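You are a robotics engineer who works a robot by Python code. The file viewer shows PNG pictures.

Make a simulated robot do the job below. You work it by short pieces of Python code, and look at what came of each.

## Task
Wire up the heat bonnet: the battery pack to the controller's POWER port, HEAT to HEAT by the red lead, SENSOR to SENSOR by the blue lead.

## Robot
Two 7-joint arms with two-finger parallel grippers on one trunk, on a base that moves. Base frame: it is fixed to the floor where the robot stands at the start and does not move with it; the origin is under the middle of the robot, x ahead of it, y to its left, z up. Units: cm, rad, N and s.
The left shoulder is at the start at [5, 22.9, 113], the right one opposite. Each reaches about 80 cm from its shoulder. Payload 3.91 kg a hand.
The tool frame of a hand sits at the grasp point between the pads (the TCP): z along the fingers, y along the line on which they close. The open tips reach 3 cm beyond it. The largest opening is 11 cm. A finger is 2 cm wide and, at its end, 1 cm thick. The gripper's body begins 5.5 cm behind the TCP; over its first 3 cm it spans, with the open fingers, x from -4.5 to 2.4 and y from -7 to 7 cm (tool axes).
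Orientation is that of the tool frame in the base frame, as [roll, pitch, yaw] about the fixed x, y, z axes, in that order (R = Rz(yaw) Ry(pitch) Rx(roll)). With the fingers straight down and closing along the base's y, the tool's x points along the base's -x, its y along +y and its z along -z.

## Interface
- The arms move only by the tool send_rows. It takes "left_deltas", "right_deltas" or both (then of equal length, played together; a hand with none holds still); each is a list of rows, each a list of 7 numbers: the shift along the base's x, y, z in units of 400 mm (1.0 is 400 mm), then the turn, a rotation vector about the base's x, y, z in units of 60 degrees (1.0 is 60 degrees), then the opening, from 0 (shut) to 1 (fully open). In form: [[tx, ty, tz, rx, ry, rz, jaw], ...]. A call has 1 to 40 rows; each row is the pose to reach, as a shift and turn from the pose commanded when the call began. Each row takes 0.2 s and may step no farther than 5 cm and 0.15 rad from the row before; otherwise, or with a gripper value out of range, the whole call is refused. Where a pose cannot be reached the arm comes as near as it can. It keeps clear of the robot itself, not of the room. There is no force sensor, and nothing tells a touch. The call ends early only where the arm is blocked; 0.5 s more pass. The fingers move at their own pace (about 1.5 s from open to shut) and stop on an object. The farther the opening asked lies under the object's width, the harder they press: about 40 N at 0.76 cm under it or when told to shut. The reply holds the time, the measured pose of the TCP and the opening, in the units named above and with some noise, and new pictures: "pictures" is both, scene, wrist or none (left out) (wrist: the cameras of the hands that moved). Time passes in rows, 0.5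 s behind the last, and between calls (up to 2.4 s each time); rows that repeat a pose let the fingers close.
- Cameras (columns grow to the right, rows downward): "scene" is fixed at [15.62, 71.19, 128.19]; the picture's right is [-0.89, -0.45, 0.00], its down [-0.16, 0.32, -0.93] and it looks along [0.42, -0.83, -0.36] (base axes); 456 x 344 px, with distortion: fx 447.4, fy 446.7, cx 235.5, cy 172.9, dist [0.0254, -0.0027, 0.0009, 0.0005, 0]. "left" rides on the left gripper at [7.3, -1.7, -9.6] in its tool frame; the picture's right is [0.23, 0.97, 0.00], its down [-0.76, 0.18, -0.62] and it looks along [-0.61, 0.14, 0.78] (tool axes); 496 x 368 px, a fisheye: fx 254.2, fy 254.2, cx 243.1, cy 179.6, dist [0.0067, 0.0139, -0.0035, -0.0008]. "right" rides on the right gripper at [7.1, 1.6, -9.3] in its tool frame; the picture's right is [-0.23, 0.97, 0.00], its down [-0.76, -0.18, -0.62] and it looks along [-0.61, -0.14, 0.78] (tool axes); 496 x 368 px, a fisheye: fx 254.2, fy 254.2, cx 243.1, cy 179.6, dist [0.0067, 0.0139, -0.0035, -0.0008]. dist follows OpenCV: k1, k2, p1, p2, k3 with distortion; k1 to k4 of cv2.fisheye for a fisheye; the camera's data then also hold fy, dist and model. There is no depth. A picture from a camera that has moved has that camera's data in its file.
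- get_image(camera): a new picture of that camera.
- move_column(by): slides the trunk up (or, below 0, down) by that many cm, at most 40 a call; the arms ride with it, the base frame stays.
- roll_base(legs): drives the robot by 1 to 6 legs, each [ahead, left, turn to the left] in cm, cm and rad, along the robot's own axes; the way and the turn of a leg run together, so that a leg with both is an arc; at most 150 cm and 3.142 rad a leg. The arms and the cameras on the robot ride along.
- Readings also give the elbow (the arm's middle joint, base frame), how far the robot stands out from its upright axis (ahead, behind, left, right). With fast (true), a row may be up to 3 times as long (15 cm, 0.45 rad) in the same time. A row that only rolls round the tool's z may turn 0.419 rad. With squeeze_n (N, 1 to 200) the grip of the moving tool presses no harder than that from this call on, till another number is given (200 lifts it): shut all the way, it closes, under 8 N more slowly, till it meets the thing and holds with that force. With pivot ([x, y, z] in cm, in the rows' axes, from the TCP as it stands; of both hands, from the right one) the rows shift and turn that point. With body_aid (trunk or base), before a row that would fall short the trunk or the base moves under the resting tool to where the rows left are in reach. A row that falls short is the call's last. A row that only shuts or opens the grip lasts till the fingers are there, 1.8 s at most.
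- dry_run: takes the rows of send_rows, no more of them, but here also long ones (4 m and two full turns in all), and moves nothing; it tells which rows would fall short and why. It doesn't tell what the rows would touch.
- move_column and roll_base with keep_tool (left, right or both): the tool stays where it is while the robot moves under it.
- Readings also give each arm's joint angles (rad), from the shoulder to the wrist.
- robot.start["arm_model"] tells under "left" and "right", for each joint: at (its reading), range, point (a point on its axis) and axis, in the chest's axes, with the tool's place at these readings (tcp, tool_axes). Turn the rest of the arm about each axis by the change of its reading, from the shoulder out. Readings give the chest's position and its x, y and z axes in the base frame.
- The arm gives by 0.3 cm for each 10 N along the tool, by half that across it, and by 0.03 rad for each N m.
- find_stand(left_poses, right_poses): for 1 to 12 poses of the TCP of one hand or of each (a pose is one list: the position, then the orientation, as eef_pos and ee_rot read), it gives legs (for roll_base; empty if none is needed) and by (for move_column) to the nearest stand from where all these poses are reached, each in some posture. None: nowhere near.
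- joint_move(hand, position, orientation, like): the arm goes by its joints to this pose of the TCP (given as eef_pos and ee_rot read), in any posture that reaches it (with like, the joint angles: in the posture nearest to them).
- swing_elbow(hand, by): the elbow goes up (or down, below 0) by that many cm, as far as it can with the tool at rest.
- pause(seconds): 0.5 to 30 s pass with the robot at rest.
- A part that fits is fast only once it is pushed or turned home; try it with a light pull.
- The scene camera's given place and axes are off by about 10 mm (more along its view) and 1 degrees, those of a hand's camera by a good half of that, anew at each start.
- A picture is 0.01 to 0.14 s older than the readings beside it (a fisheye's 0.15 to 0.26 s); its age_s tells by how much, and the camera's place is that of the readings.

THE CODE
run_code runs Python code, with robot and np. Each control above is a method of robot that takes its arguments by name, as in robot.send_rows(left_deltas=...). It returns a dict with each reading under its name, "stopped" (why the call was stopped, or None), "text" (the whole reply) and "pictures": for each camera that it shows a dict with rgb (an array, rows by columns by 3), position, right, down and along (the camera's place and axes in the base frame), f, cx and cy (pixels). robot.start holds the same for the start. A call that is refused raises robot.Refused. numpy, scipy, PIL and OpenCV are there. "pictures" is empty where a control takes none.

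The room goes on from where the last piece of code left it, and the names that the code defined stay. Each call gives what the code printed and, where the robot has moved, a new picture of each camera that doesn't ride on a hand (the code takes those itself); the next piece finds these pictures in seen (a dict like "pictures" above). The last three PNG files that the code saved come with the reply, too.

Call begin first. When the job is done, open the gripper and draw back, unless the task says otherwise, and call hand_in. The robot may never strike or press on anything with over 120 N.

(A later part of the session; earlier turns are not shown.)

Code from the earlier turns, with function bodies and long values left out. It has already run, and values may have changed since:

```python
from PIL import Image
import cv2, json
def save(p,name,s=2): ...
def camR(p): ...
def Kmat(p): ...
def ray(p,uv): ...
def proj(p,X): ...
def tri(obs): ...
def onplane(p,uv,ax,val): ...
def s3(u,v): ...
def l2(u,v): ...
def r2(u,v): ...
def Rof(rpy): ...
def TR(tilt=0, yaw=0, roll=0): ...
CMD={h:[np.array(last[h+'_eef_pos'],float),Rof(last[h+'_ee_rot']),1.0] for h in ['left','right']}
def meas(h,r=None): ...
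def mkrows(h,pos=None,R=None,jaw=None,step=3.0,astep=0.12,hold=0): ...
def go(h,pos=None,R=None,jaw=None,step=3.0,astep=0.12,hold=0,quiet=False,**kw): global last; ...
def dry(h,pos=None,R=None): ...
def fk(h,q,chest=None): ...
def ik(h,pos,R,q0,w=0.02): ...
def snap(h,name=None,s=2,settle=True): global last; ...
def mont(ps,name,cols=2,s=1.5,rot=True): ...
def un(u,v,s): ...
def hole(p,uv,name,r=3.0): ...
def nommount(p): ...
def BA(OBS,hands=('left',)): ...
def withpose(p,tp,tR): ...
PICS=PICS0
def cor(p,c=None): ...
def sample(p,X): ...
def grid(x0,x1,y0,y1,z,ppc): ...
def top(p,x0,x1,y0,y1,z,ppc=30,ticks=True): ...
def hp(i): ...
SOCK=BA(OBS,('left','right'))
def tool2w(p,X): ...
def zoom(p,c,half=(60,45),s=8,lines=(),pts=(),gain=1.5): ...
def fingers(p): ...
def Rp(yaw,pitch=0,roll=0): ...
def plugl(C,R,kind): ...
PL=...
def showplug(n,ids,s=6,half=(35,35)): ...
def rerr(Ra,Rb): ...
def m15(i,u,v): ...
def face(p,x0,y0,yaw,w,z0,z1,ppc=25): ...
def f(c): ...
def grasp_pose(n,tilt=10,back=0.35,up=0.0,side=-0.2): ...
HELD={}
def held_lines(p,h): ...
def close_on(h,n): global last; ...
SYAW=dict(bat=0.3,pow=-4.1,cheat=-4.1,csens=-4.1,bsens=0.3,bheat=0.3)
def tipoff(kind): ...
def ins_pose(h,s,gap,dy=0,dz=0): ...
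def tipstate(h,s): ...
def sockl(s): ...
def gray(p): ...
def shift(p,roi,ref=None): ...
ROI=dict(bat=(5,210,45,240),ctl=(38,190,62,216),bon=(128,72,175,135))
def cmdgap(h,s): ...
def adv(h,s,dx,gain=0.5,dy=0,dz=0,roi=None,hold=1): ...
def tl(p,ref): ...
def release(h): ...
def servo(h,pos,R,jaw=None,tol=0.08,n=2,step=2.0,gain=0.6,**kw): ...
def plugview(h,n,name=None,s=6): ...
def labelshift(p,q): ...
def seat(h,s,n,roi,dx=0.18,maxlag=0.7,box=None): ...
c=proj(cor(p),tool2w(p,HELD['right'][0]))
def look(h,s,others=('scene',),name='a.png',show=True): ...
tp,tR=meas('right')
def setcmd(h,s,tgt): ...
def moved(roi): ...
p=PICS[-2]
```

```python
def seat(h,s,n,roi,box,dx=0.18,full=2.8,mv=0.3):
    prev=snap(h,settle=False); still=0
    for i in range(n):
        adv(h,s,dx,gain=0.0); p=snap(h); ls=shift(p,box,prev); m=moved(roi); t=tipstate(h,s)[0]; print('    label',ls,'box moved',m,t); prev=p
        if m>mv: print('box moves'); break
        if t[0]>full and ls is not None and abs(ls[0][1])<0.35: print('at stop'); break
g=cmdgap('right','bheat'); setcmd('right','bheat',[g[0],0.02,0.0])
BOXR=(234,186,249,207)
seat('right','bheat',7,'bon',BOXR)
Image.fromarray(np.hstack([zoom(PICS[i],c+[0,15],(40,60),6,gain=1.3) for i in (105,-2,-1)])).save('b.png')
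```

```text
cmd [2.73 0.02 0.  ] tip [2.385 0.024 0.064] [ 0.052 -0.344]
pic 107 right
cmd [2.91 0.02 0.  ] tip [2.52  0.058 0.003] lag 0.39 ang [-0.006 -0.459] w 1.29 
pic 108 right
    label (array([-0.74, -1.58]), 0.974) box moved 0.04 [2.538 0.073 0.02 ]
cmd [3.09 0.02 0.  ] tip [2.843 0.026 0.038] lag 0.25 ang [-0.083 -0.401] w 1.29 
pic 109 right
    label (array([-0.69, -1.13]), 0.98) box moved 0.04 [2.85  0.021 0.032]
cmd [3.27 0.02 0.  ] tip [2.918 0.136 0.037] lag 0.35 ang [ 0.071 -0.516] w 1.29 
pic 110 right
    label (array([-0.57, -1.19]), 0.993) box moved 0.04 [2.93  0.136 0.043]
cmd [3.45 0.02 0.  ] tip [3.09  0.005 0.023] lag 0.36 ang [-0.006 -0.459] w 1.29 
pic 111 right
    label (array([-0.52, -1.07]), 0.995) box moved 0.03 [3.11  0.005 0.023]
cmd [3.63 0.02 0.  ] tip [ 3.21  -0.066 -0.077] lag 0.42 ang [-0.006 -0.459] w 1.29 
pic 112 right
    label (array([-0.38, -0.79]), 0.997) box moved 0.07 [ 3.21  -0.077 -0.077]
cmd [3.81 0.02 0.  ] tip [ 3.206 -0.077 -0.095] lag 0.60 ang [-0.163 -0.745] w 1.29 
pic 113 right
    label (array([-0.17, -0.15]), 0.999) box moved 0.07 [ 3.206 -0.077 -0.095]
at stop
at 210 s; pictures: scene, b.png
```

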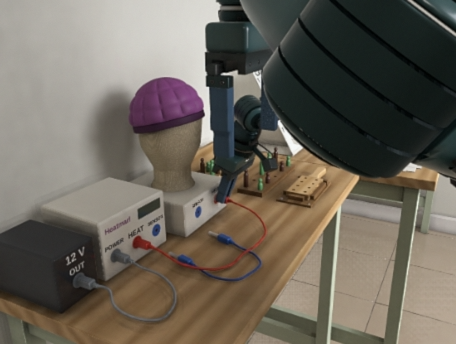

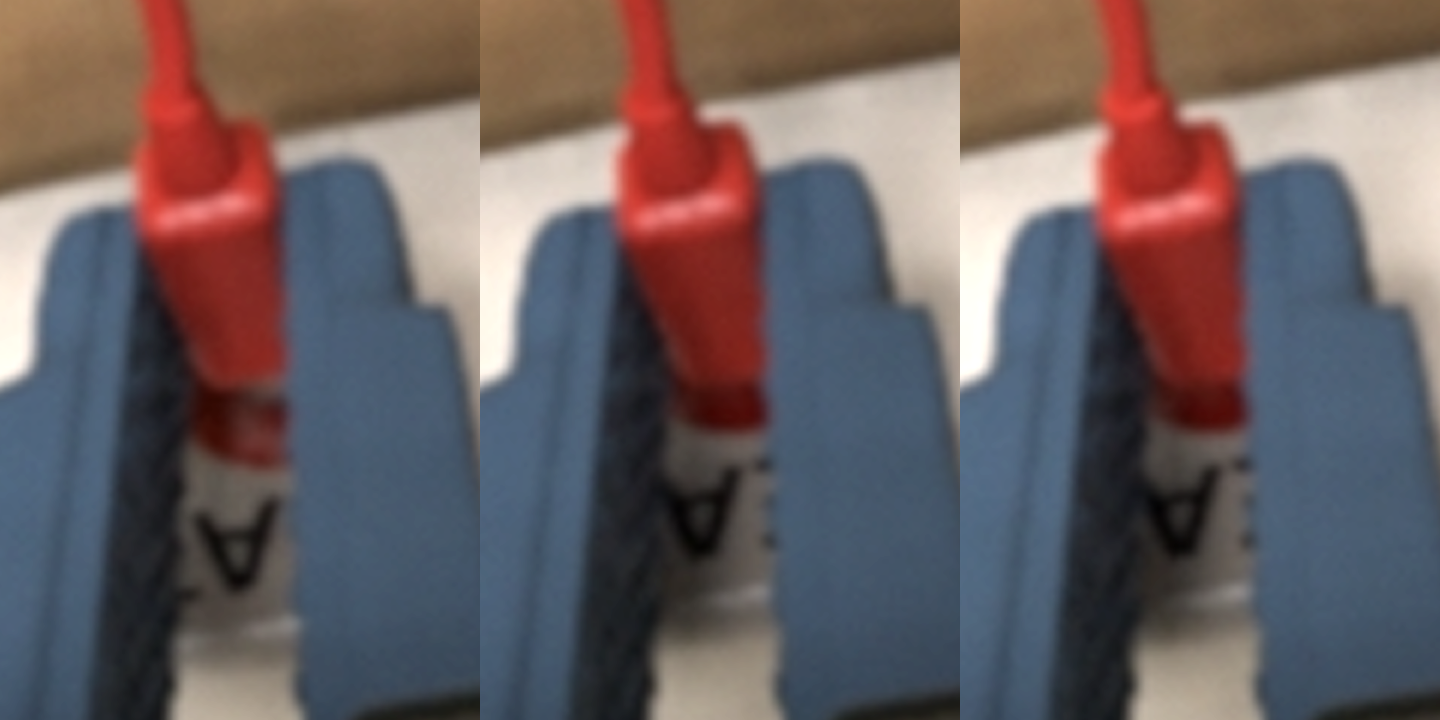

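```python
def pulltest(h,s,box):
    prev=snap(h,settle=False); t=tipstate(h,s)[0][0]
    for off in (0.0,-0.22,0.35,0.03):
        g=cmdgap(h,s); adv(h,s,t+off-g[0],gain=0.0); p=snap(h); print('   ',shift(p,box,prev))
pulltest('right','bheat',BOXR)
release('right')
go('right',[48,-14,98],TR(20),jaw=0.6)
go('left',[50,12,102],TR(5,-5),jaw=0.7)
go('left',[56.5,9,93.5],TR(0,-8)); p=snap('left','a.png')
Image.fromarray(top(p,49,68,-4,16,82.7,45)).save('b.png')
```

```text
pic 114 right
cmd [3.206 0.02  0.   ] tip [ 3.206 -0.06  -0.074] lag 0.00 ang [-0.025 -0.115] w 1.29 
pic 115 right
    (array([0.12, 0.37]), 0.997)
cmd [2.986 0.02  0.   ] tip [ 3.105 -0.046  0.036] lag -0.12 ang [-0.043  0.286] w 1.29 
pic 116 right
    (array([0.26, 0.6 ]), 0.996)
cmd [3.556 0.02  0.   ] tip [ 3.092 -0.049  0.008] lag 0.46 ang [ 0.009 -0.401] w 1.29 
pic 117 right
    (array([0.05, 0.18]), 0.998)
cmd [3.236 0.02  0.   ] tip [ 3.106 -0.049  0.026] lag 0.13 ang [ 0.009 -0.115] w 1.29 
pic 118 right
    (array([0.12, 0.32]), 0.997)
right t 215.7 at [ 60.92 -12.56  88.91] err [-0.084 -0.039  0.167] rot err [-0.032  0.115 -0.106] w 2.87 stopped None
right t 217.8 at [ 57.98 -12.53  93.39] err [ 0.076 -0.009  0.147] rot err [ 0.032 -0.057 -0.083] w 2.87 stopped None
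right t 219.1 at [ 48.04 -14.3   97.99] err [ 0.04 -0.3  -0.01] rot err [ 0.032 -0.111  0.16 ] w 6.59 stopped None
left t 221.1 at [ 49.78  11.95 102.01] err [-0.22 -0.05  0.01] rot err [-0.084  0.08   0.203] w 7.7 stopped None
left t 222.3 at [56.47  9.1  93.43] err [-0.03  0.1  -0.07] rot err [ 0.098  0.044 -0.055] w 7.7 stopped None
pic 119 left
at 223 s; pictures: scene, a.png, b.png
```

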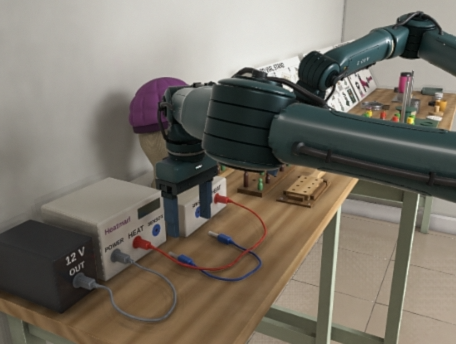

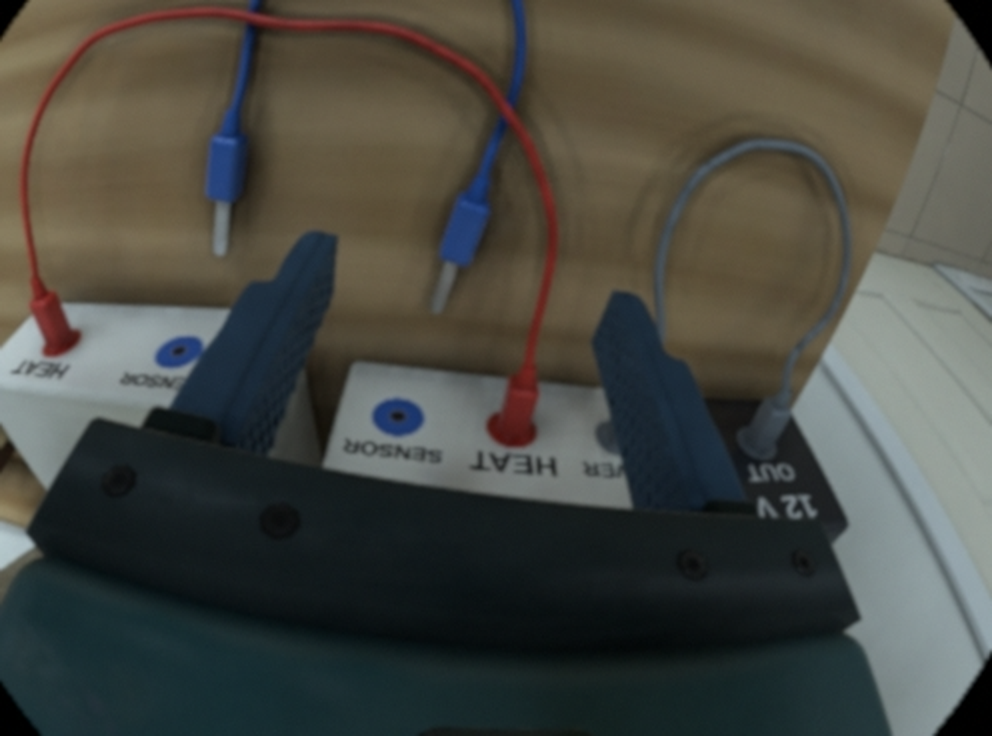

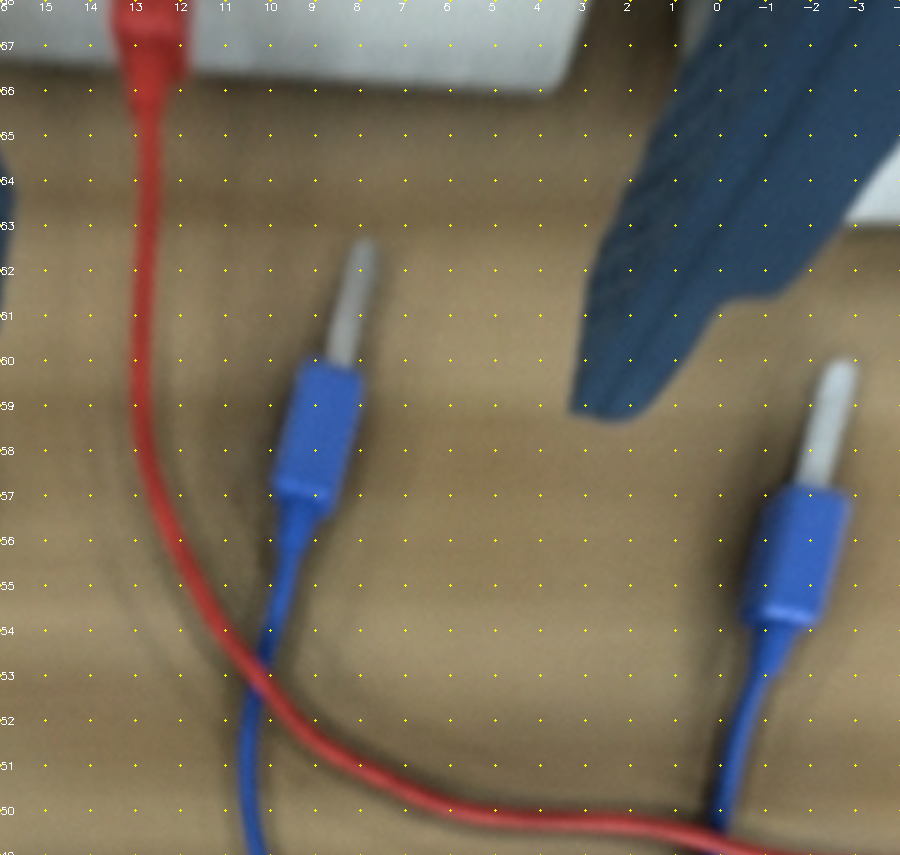

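```python
PL['b1']=([58.45,8.87,82.68],-13.2)
pos,R=grasp_pose('b1',side=-0.17)
go('left',pos+[0,-0.3,4],R,jaw=0.225)
servo('left',pos+[0,0,1.4],R,step=0.8,n=1,gain=0.5); a=plugview('left','b1')
servo('left',pos,R,step=0.5,n=1,gain=0.5); b=plugview('left','b1')
Image.fromarray(np.hstack([a,b])).save('a.png')
```

```text
left t 223.6 at [57.6   8.67 89.47] err [0.005 0.074 0.022] rot err [-0.107 -0.061 -0.085] w 2.59 stopped None
 servo 0 err [-0.065 -0.126 -0.148] [-0.162 -0.049  0.077] w 2.49
 servo 1 err [-0.045  0.124  0.072] [-0.162 -0.049  0.077] w 2.49
pic 120 left
 servo 0 err [ 0.095  0.024 -0.108] [-0.162 -0.049  0.077] w 2.49
 servo 1 err [0.055 0.104 0.032] [-0.162 -0.049  0.077] w 2.49
pic 121 left
at 228 s; pictures: scene, a.png
```

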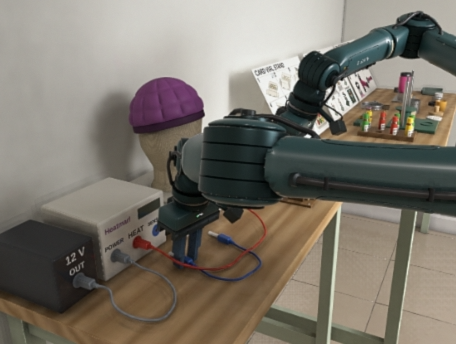

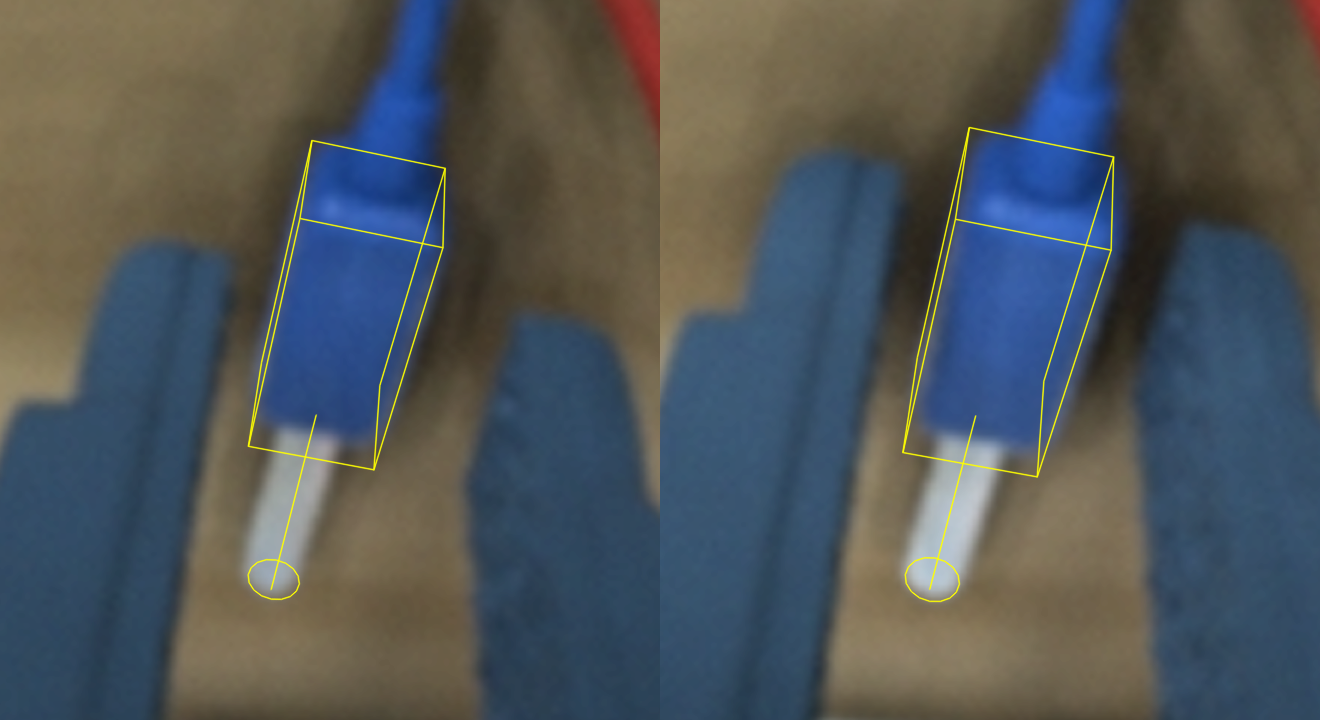

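```python
close_on('left','b1'); HELD['left'][0]+=np.array([0.03,0.05,0.0])
p=snap('left'); c=proj(cor(p),tool2w(p,HELD['left'][0]))
b=zoom(p,c+[0,12],(45,60),6,held_lines(p,'left'))
go('left',CMD['left'][0]+[0.5,-0.4,1.5],step=0.5,quiet=True)
pos,R=ins_pose('left','csens',1.8); go('left',pos,R,step=0.6,astep=0.05)
p=snap('left')
d=zoom(p,c+[0,12],(45,60),6,held_lines(p,'left'))
Image.fromarray(np.hstack([b,d])).save('b.png')
setcmd('left','csens',[-0.6,0.02,-0.04])
look('left','csens')
```

```text
left t 228.6 at [57.66  9.01 85.49] err [ 0.112  0.126 -0.012] rot err [-0.162 -0.049  0.077] w 1.86 stopped None
left t 230.0 at [57.66  9.01 85.49] err [ 0.112  0.126 -0.012] rot err [-0.162 -0.049  0.077] w 1.28 stopped None
plug in tool [-0.297  0.05   2.907]
pic 122 left
left t 233.1 at [59.45  6.62 88.83] err [-0.015  0.007  0.015] rot err [-0.03   0.059 -0.107] w 1.28 stopped None
pic 123 left
cmd [-0.6   0.02 -0.04] tip [-0.627  0.03  -0.1  ] [-0.107 -0.057]
pic 124 left
pic 125 scene
tip rel socket [-0.637  0.029 -0.08 ] [-0.107 -0.057]
at 235 s; pictures: scene, b.png, a.png
```

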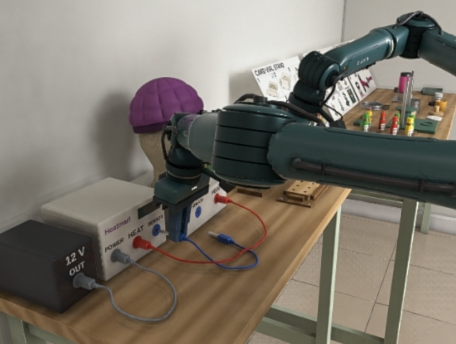

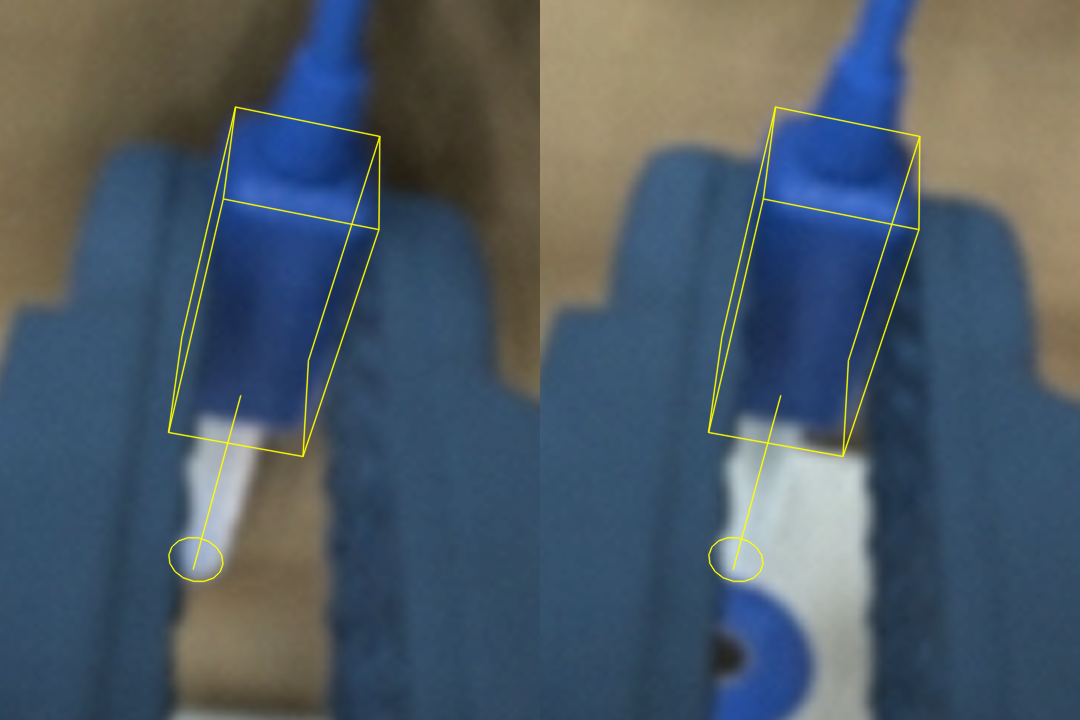

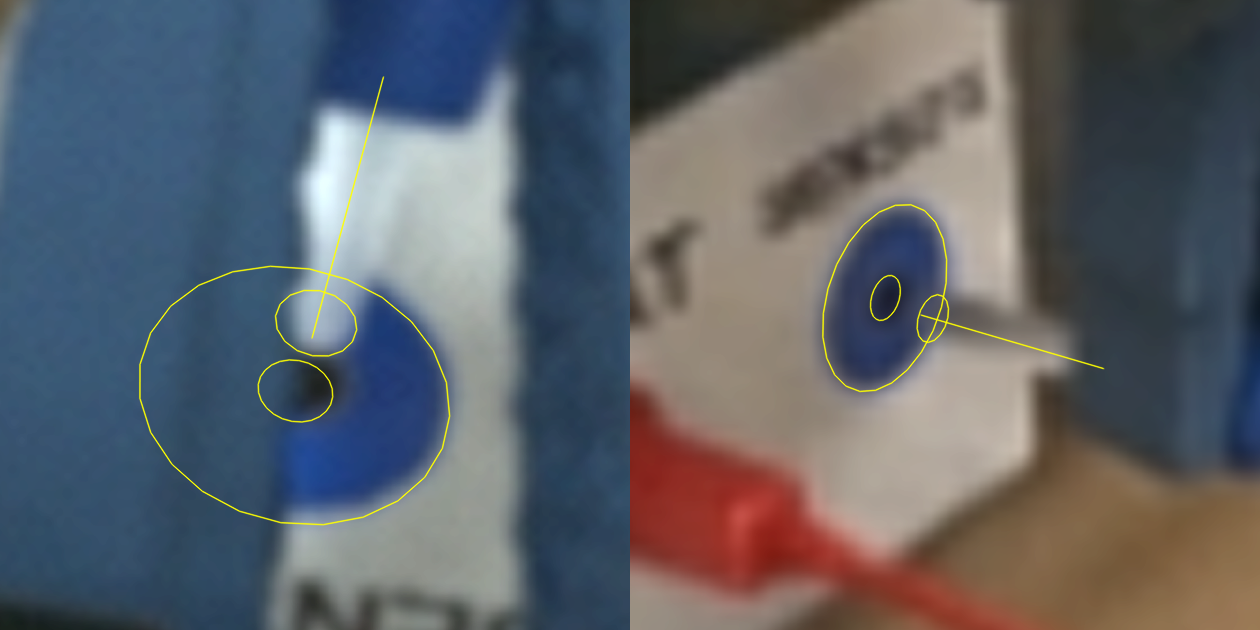

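```python
SREF=snap('scene',settle=False); ROI['ctl']=(100,232,116,284)
setcmd('left','csens',[-0.1,0.06,-0.04])
for i in range(4):
    adv('left','csens',0.22,gain=0.0,roi='ctl')
    if cmdgap('left','csens')[0]-tipstate('left','csens')[0][0]>0.5: break
look('left','csens',name='a.png')
if cmdgap('left','csens')[0]-tipstate('left','csens')[0][0]<0.3:
    for i in range(6):
        adv('left','csens',0.3,gain=0.0,roi='ctl')
        if moved('ctl')>0.5 or cmdgap('left','csens')[0]-tipstate('left','csens')[0][0]>0.55: break
    p=snap('left'); Image.fromarray(zoom(p,c+[0,20],(50,60),6,gain=2)).save('b.png'); print(c)
```

```text
pic 126 scene
cmd [-0.1   0.06 -0.04] tip [-0.01   0.088 -0.06 ] [-0.221 -0.057]
cmd [ 0.12  0.06 -0.04] tip [ 0.14   0.258 -0.1  ] lag -0.02 ang [-0.107 -0.057] w 1.28 (array([0.03, 0.02]), 1.0)
cmd [ 0.34  0.06 -0.04] tip [0.515 0.031 0.04 ] lag -0.17 ang [-0.107 -0.057] w 1.28 (array([ 0.02, -0.01]), 1.0)
cmd [ 0.56  0.06 -0.04] tip [ 0.636 -0.051 -0.046] lag -0.08 ang [-0.319 -0.115] w 1.28 (array([0.01, 0.02]), 1.0)
cmd [ 0.78  0.06 -0.04] tip [ 0.857  0.147 -0.101] lag -0.08 ang [-0.194 -0.057] w 1.28 (array([0.02, 0.  ]), 0.999)
pic 127 left
pic 128 scene
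tip rel socket [ 0.854  0.144 -0.1  ] [-0.174  0.057]
cmd [ 1.08  0.06 -0.04] tip [ 1.138  0.063 -0.078] lag -0.06 ang [-0.272 -0.344] w 1.28 (array([0.01, 0.  ]), 0.999)
cmd [ 1.38  0.06 -0.04] tip [1.283 0.152 0.022] lag 0.10 ang [-0.272 -0.344] w 1.28 (array([-0.02,  0.  ]), 0.999)
cmd [ 1.68  0.06 -0.04] tip [ 1.624 -0.007  0.002] lag 0.06 ang [-0.272 -0.344] w 1.28 (array([0.02, 0.04]), 0.998)
cmd [ 1.98  0.06 -0.04] tip [ 1.913  0.011 -0.008] lag 0.07 ang [-0.272 -0.344] w 1.28 (array([0.02, 0.04]), 0.998)
cmd [ 2.28  0.06 -0.04] tip [ 2.054  0.064 -0.139] lag 0.23 ang [-0.08  -0.688] w 1.28 (array([0.  , 0.01]), 0.998)
cmd [ 2.58  0.06 -0.04] tip [ 2.284 -0.002 -0.038] lag 0.30 ang [-0.194 -0.573] w 1.28 (array([ 0.12, -0.1 ]), 0.998)
pic 129 left
[235.058 148.804]
at 244 s; pictures: scene, a.png, b.png
```

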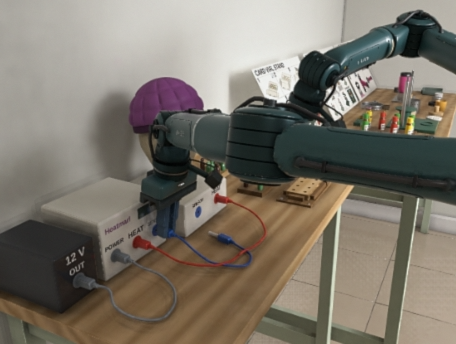

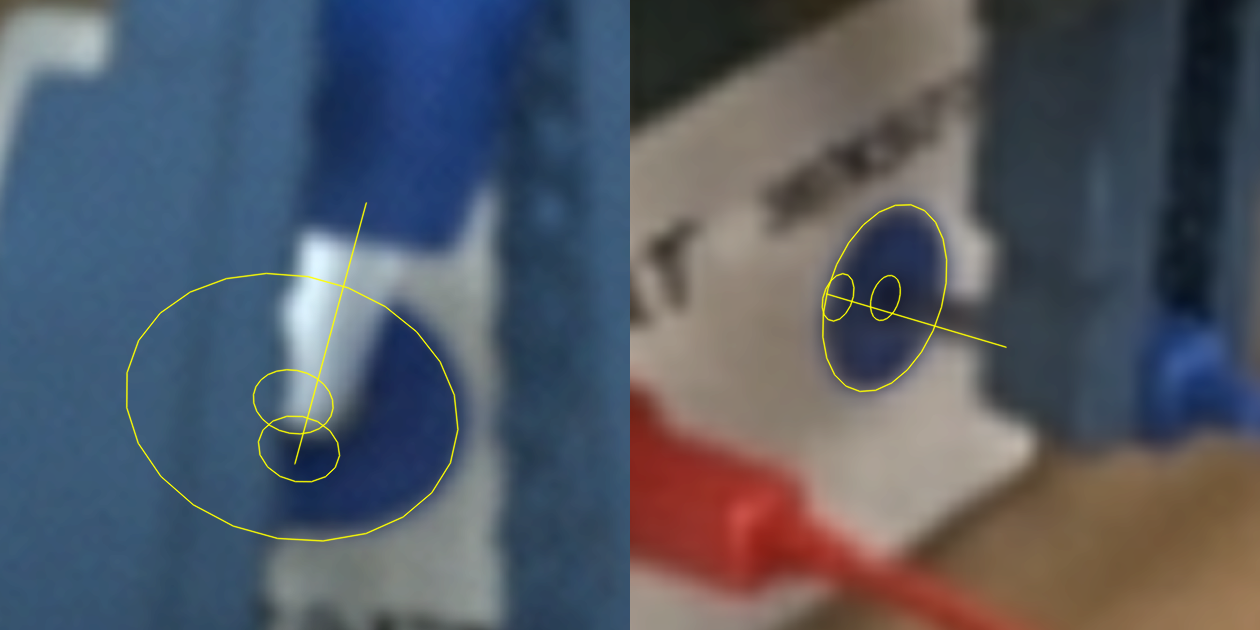

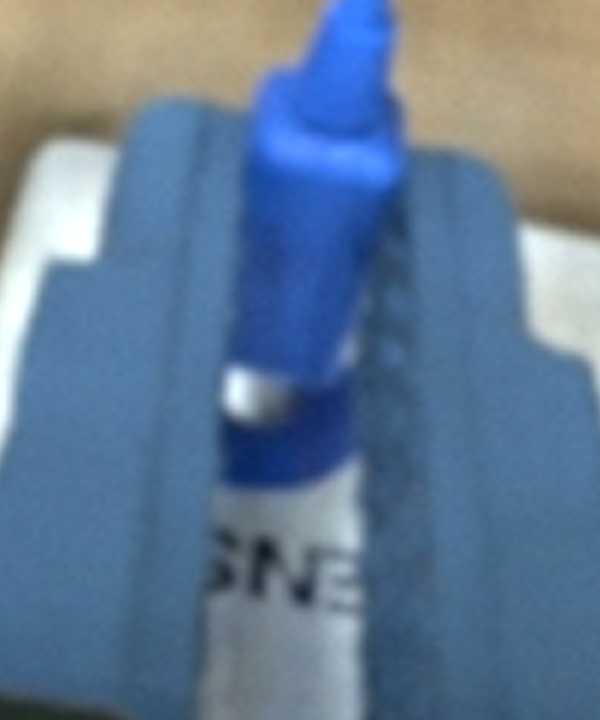

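```python
BOXL=(223,194,243,214)
seat('left','csens',8,'ctl',BOXL,dx=0.16,full=2.3,mv=0.45)
Image.fromarray(np.hstack([zoom(PICS[i],c+[0,15],(40,60),6,gain=2) for i in (129,-2,-1)])).save('b.png')
```

```text
pic 130 left
cmd [ 2.74  0.06 -0.04] tip [ 2.456  0.039 -0.049] lag 0.28 ang [-0.194 -0.688] w 1.28 
pic 131 left
    label (array([ 0.59, -2.42]), 0.977) box moved 0.12 [ 2.492  0.037 -0.038]
cmd [ 2.9   0.06 -0.04] tip [ 2.487  0.031 -0.149] lag 0.41 ang [-0.08  -0.688] w 1.28 
pic 132 left
    label (array([ 0.53, -1.55]), 0.989) box moved 0.12 [ 2.513  0.033 -0.148]
cmd [ 3.06  0.06 -0.04] tip [ 2.843 -0.057 -0.049] lag 0.22 ang [-0.194 -0.688] w 1.28 
pic 133 left
    label (array([ 0.51, -1.5 ]), 0.991) box moved 0.12 [ 2.868 -0.056 -0.038]
cmd [ 3.22  0.06 -0.04] tip [ 3.028  0.06  -0.187] lag 0.19 ang [-0.107 -0.458] w 1.28 
pic 134 left
    label (array([ 0.52, -1.52]), 0.987) box moved 0.11 [ 3.028  0.06  -0.187]
cmd [ 3.38  0.06 -0.04] tip [ 3.236 -0.051 -0.107] lag 0.14 ang [-0.05  -0.458] w 1.28 
pic 135 left
    label (array([ 0.64, -1.65]), 0.992) box moved 0.14 [ 3.248 -0.041 -0.102]
cmd [ 3.54  0.06 -0.04] tip [ 3.078 -0.027 -0.087] lag 0.46 ang [-0.038 -0.573] w 1.28 
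pic 136 left
    label (array([ 0.02, -1.23]), 0.987) box moved 0.2 [ 3.078 -0.027 -0.087]
cmd [ 3.7   0.06 -0.04] tip [ 3.455 -0.067 -0.048] lag 0.24 ang [-0.05  -0.688] w 1.28 
pic 137 left
    label (array([-0.27, -0.07]), 0.997) box moved 0.49 [ 3.461 -0.057 -0.038]
box moves
at 251 s; pictures: scene, b.png
```

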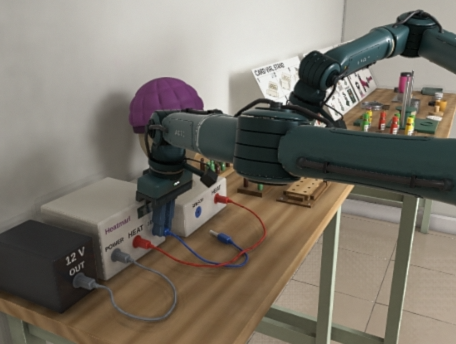

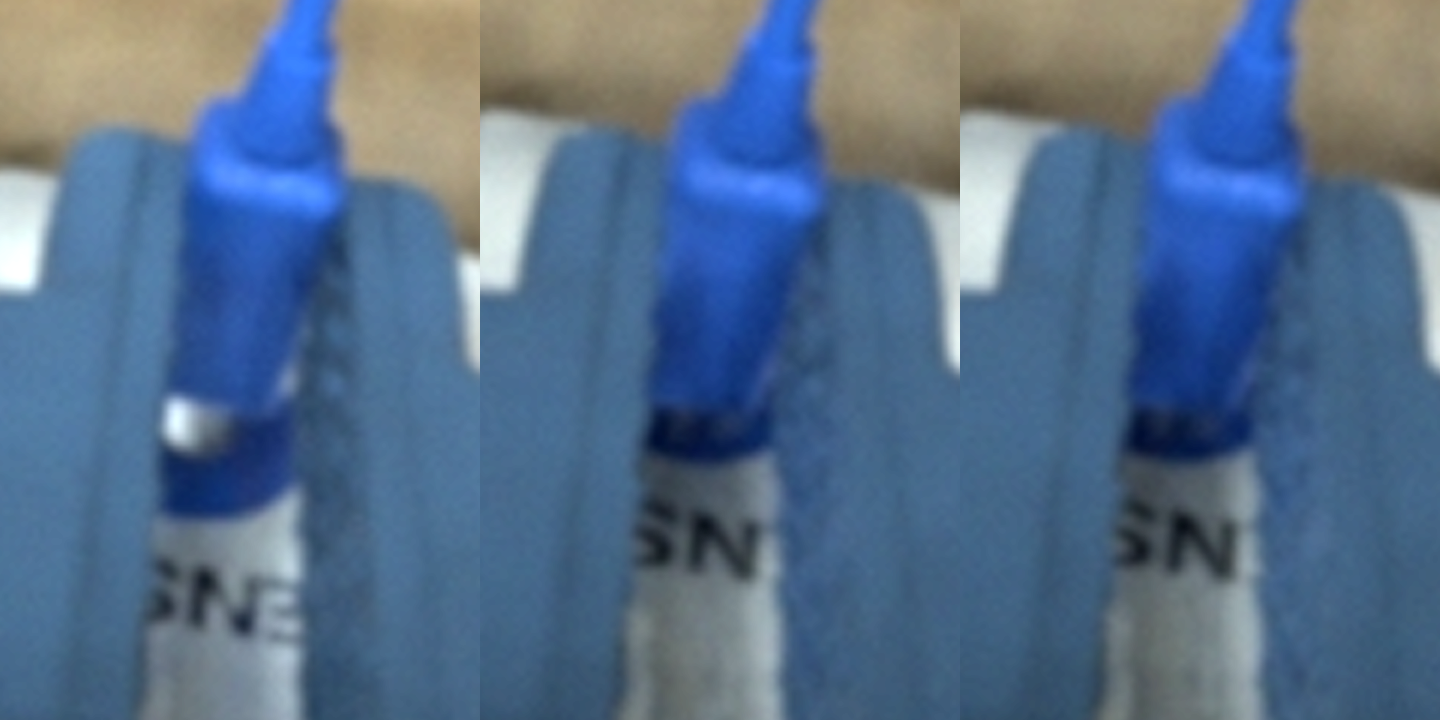

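```python
import matplotlib; matplotlib.use('Agg'); import matplotlib.pyplot as plt
fig,ax=plt.subplots(2,1,figsize=(10,8))
def prof(p,ch):
    im=np.asarray(p['rgb']).astype(np.float32)
    v=np.arange(115,200,0.25); out=[]
    for du in (-1,0,1,2,3):
        u=244-(v-126)*0.205+du
        out.append(cv2.remap(im,u[None].astype(np.float32),v[None].astype(np.float32),cv2.INTER_CUBIC)[0])
    return v,np.mean(out,0)
for i,k,lab in [(73,0,'red -0.4'),(78,0,'red first at stop'),(82,0,'red end'),(135,1,'blue -2'),(136,1,'blue -1'),(137,1,'blue end')]:
    v,o=prof(PICS[i],0); col=o[:,0] if k==0 else o[:,2]
    ax[0].plot(v,col,label=lab); ax[1].plot(v,o[:,1],label=lab)
for a_ in ax: a_.legend(); a_.grid(); a_.set_xticks(range(115,200,5))
plt.tight_layout(); plt.savefig('a.png',dpi=110)
```

```text
Traceback (most recent call last):
  File "code52", line 2, in <module>
    import matplotlib; matplotlib.use('Agg'); import matplotlib.pyplot as plt
    ^^^^^^^^^^^^^^^^^
ModuleNotFoundError: No module named 'matplotlib'
at 251 s; pictures: none, as the robot has not moved
```

```python
def prof(p):
    im=np.asarray(p['rgb']).astype(np.float32)
    v=np.arange(110,200,0.25); out=[]
    for du in (-1,0,1,2,3):
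        u=243-(v-126)*0.205+du
        out.append(cv2.remap(im,u[None].astype(np.float32),v[None].astype(np.float32),cv2.INTER_CUBIC)[0])
    return v,np.mean(out,0)
from scipy.ndimage import gaussian_filter1d as gf
for i,k,lab in [(73,0,'red -0.4'),(78,0,'red first at stop'),(82,0,'red end'),(86,0,'red neutral'),(135,1,'blue -2'),(136,1,'blue -1'),(137,1,'blue end')]:
    v,o=prof(PICS[i]); col=o[:,0] if k==0 else o[:,2]
    d=gf(col,3,order=1); dg=gf(o[:,1],3,order=1); g=gf(o[:,1],3)
    m=(v>165)&(v<178); e1=v[m][np.argmin(d[m])]
    m=(v>174)&(v<188); e2=v[m][np.argmax(dg[m])]
    m=(v>128)&(v<142); e0=v[m][np.argmax(g[m])]
    print(lab,'rear highlight',e0,'front',e1,'ring end',e2,'ring-rear',e2-e0,'ring-front',e2-e1)
Image.fromarray(np.hstack([zoom(PICS[i],(235,160),(25,45),10,gain=2) for i in (82,137)])).save('b.png')
```

```text
red -0.4 rear highlight 135.25 front 174.0 ring end 186.25 ring-rear 51.0 ring-front 12.25
red first at stop rear highlight 135.25 front 173.75 ring end 181.75 ring-rear 46.5 ring-front 8.0
red end rear highlight 135.5 front 173.75 ring end 181.5 ring-rear 46.0 ring-front 7.75
red neutral rear highlight 135.5 front 173.75 ring end 182.5 ring-rear 47.0 ring-front 8.75
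blue -2 rear highlight 134.75 front 172.5 ring end 181.75 ring-rear 47.0 ring-front 9.25
blue -1 rear highlight 134.75 front 172.5 ring end 181.0 ring-rear 46.25 ring-front 8.5
blue end rear highlight 134.75 front 172.5 ring end 180.75 ring-rear 46.0 ring-front 8.25
at 251 s; pictures: b.png
```

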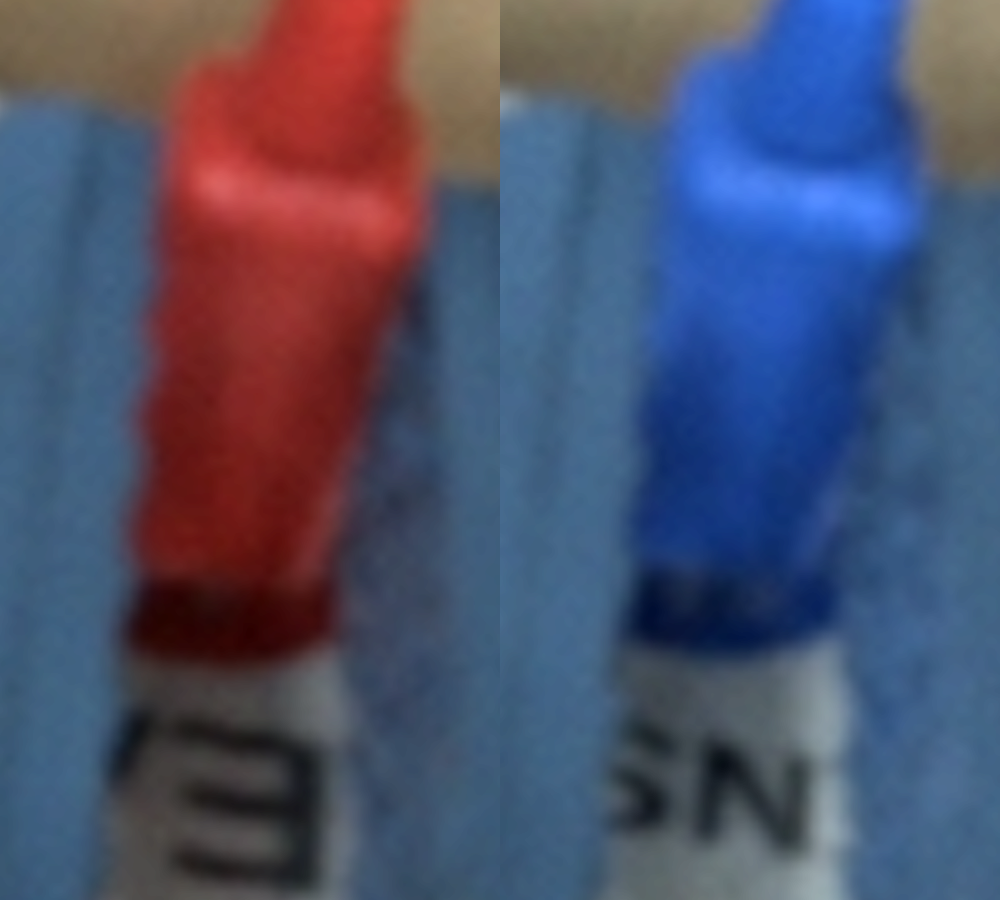

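```python
prev=PICS[137]
for tgt in (3.33,3.10,3.62,3.36):
    adv('left','csens',tgt-cmdgap('left','csens')[0],gain=0.0,roi='ctl'); p=snap('left'); print('   ',shift(p,BOXL,prev))
release('left')
go('left',[54,10,97],TR(10,-3),quiet=True)
go('left',[38,24,116],TR(0),jaw=1.0)
go('right',[54.5,-1,93.5],TR(0,-8),jaw=0.7); p=snap('right','c.png')
Image.fromarray(top(p,47,66,-13,9,82.7,45)).save('b.png')
```

```text
cmd [ 3.33  0.06 -0.04] tip [ 3.467 -0.071 -0.027] lag -0.14 ang [-0.157 -0.229] w 1.28 (array([ 0.38, -0.51]), 0.995)
pic 138 left
    (array([-0.11,  0.28]), 0.996)
cmd [ 3.1   0.06 -0.04] tip [ 3.466 -0.067 -0.021] lag -0.37 ang [-0.282  0.172] w 1.28 (array([ 0.38, -0.52]), 0.996)
pic 139 left
    (array([-0.35,  0.61]), 0.996)
cmd [ 3.62  0.06 -0.04] tip [ 3.457 -0.057 -0.053] lag 0.16 ang [-0.147 -0.63 ] w 1.28 (array([ 0.37, -0.52]), 0.995)
pic 140 left
    (array([-0.04,  0.13]), 0.998)
cmd [ 3.36  0.06 -0.04] tip [ 3.459 -0.057 -0.032] lag -0.10 ang [-0.1   -0.172] w 1.28 (array([ 0.37, -0.52]), 0.995)
pic 141 left
    (array([-0.27,  0.39]), 0.996)
left t 257.4 at [64.67  6.52 88.78] err [0.052 0.171 0.005] rot err [-0.308  0.134 -0.099] w 2.88 stopped None
left t 259.4 at [61.53  6.3  93.39] err [ 0.012 -0.049  0.115] rot err [ 0.079 -0.177 -0.199] w 2.88 stopped None
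left t 263.4 at [ 37.84  24.16 115.92] err [-0.16  0.16 -0.08] rot err [-0.378  0.058 -0.206] w 11.02 stopped None
right t 265.0 at [54.49 -1.14 93.48] err [-0.01 -0.14 -0.02] rot err [ 0.13   0.271 -0.056] w 7.66 stopped None
pic 142 right
at 265 s; pictures: scene, c.png, b.png
```

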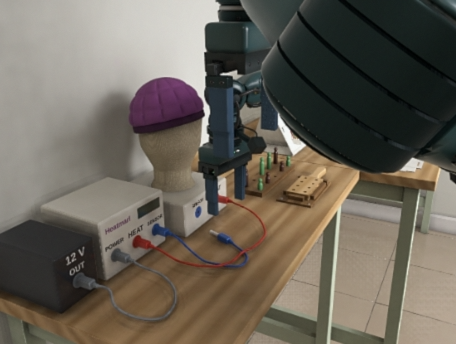

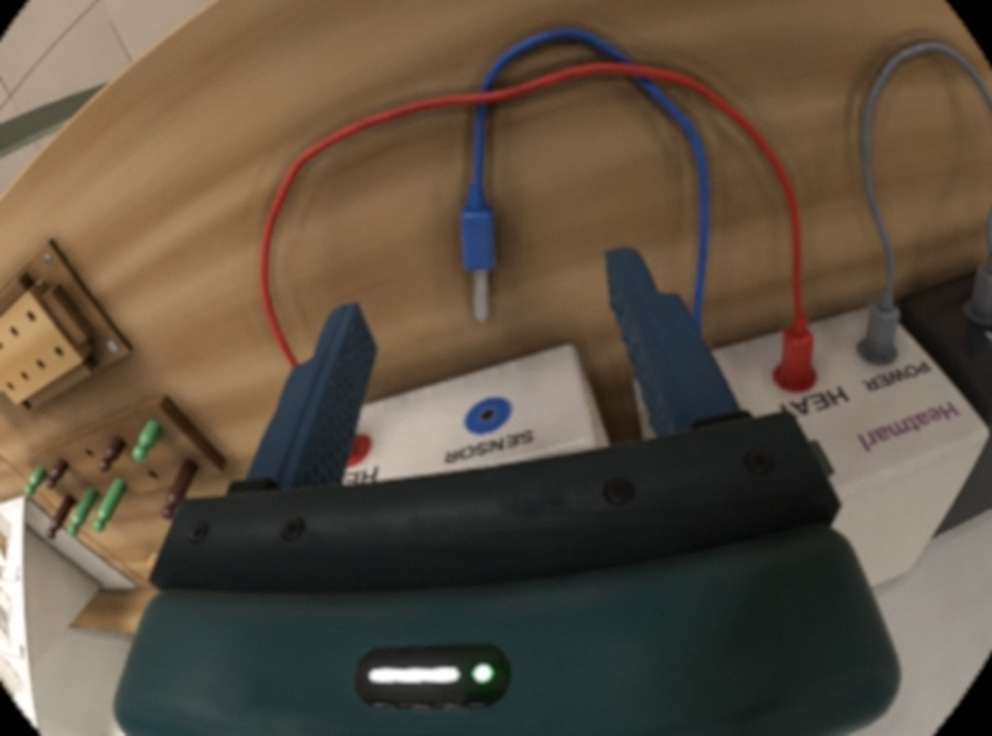

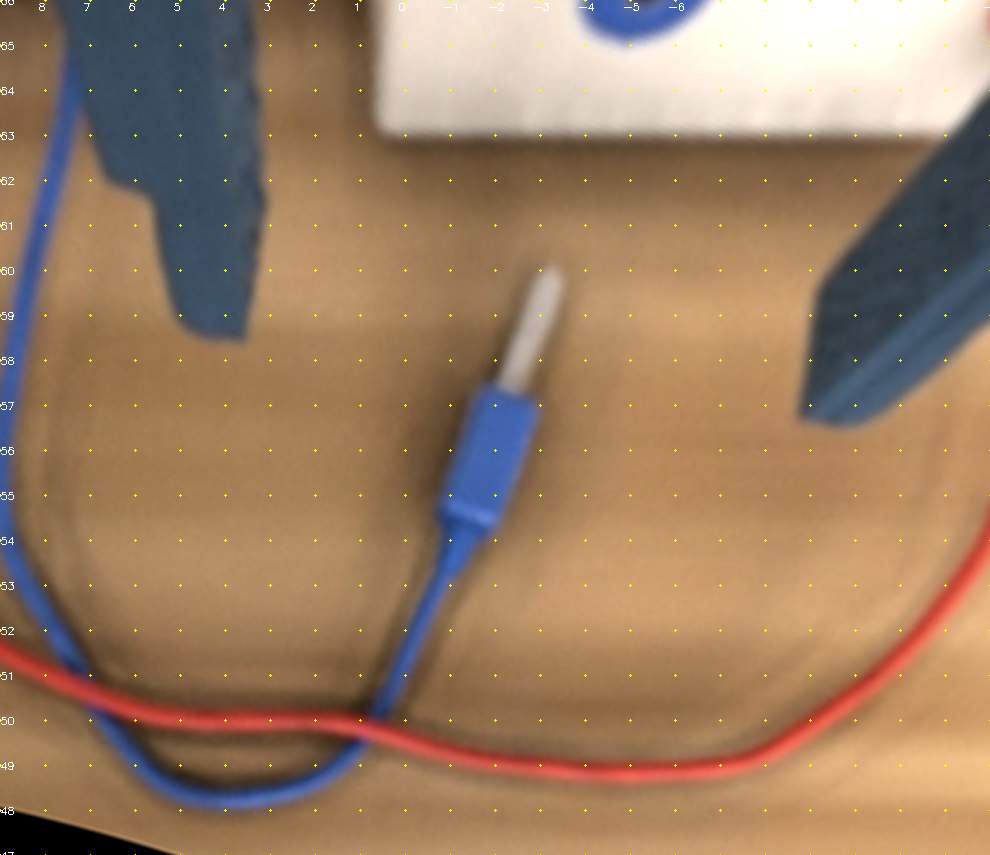

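```python
PL['b2']=([55.88,-1.81,82.68],-19.2)
print(hole(p,proj(cor(p),SOCK['bsens']),'bsens')-proj(cor(p),SOCK['bsens']))
pos,R=grasp_pose('b2',tilt=20,side=-0.12)
dry('right',pos+[0,0,4],R)
go('right',pos+[0,0,4],R,jaw=0.27)
servo('right',pos+[0,0,1.4],R,step=0.8,n=1,gain=0.5); a=plugview('right','b2')
servo('right',pos,R,step=0.5,n=1,gain=0.5); b=plugview('right','b2')
Image.fromarray(np.hstack([a,b])).save('a.png')
```

```text
[ 0.557 -0.497]
every row is in reach
right t 266.6 at [54.64 -1.32 89.57] err [0.093 0.153 0.089] rot err [ 0.304 -0.042 -0.148] w 3.0 stopped None
 servo 0 err [ 0.043 -0.147  0.109] [ 0.254 -0.024 -0.053] w 3.0
 servo 1 err [ 0.063  0.053 -0.031] [ 0.254 -0.024 -0.053] w 3.0
pic 143 right
 servo 0 err [ 0.073 -0.017  0.099] [ 0.254 -0.024 -0.053] w 3.0
 servo 1 err [-0.137 -0.107  0.039] [ 0.254 -0.024 -0.053] w 3.0
pic 144 right
at 271 s; pictures: scene, a.png
```

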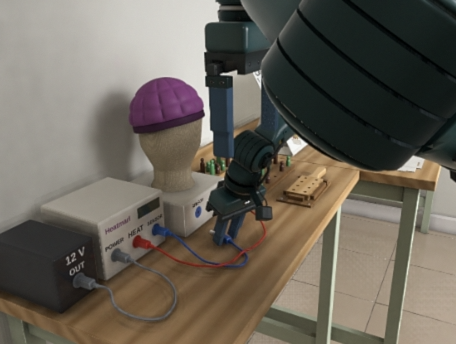

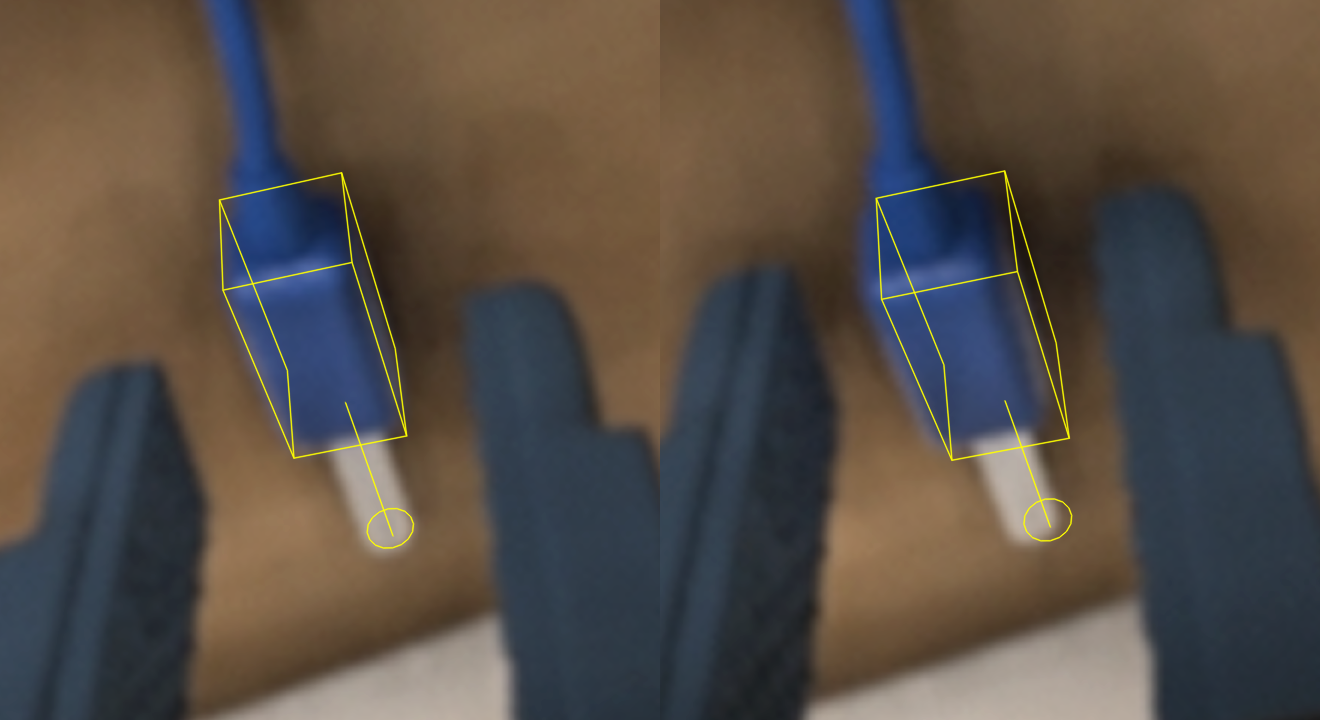

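```python
OLD=[x.copy() if hasattr(x,'copy') else x for x in HELD['right']]
close_on('right','b2'); HELD['right'][0]+=np.array([0.0,0.03,0.0]); print(OLD[0],HELD['right'][0])
p=snap('right'); c=proj(cor(p),tool2w(p,HELD['right'][0]))
b=zoom(p,c+[0,8],(45,50),7,held_lines(p,'right'),gain=1.3)
go('right',CMD['right'][0]+[0.3,-0.5,1.6],step=0.6,quiet=True)
pos,R=ins_pose('right','bsens',1.8); go('right',pos,R,step=0.6,astep=0.06)
p=snap('right')
d=zoom(p,c+[0,8],(45,50),7,held_lines(p,'right'),gain=1.3)
Image.fromarray(np.hstack([b,d])).save('b.png')
setcmd('right','bsens',[-0.6,-0.02,-0.04])
look('right','bsens')
```

```text
right t 271.7 at [54.4  -1.56 85.53] err [-0.111 -0.096  0.098] rot err [ 0.254 -0.024 -0.053] w 1.9 stopped None
right t 273.1 at [54.4  -1.56 85.53] err [-0.111 -0.096  0.098] rot err [ 0.254 -0.024 -0.053] w 1.27 stopped None
plug in tool [-0.419  0.24   3.185]
[-0.119  0.182  2.938] [-0.419  0.18   3.185]
pic 145 right
right t 276.2 at [55.65 -4.71 88.99] err [ 0.092 -0.156  0.117] rot err [-0.032 -0.057 -0.106] w 1.27 stopped None
pic 146 right
cmd [-0.6  -0.02 -0.04] tip [-0.598 -0.065 -0.093] [-0.106 -0.   ]
pic 147 right
pic 148 scene
tip rel socket [-0.615 -0.055 -0.077] [-0.106  0.057]
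at 278 s; pictures: scene, b.png, a.png
```

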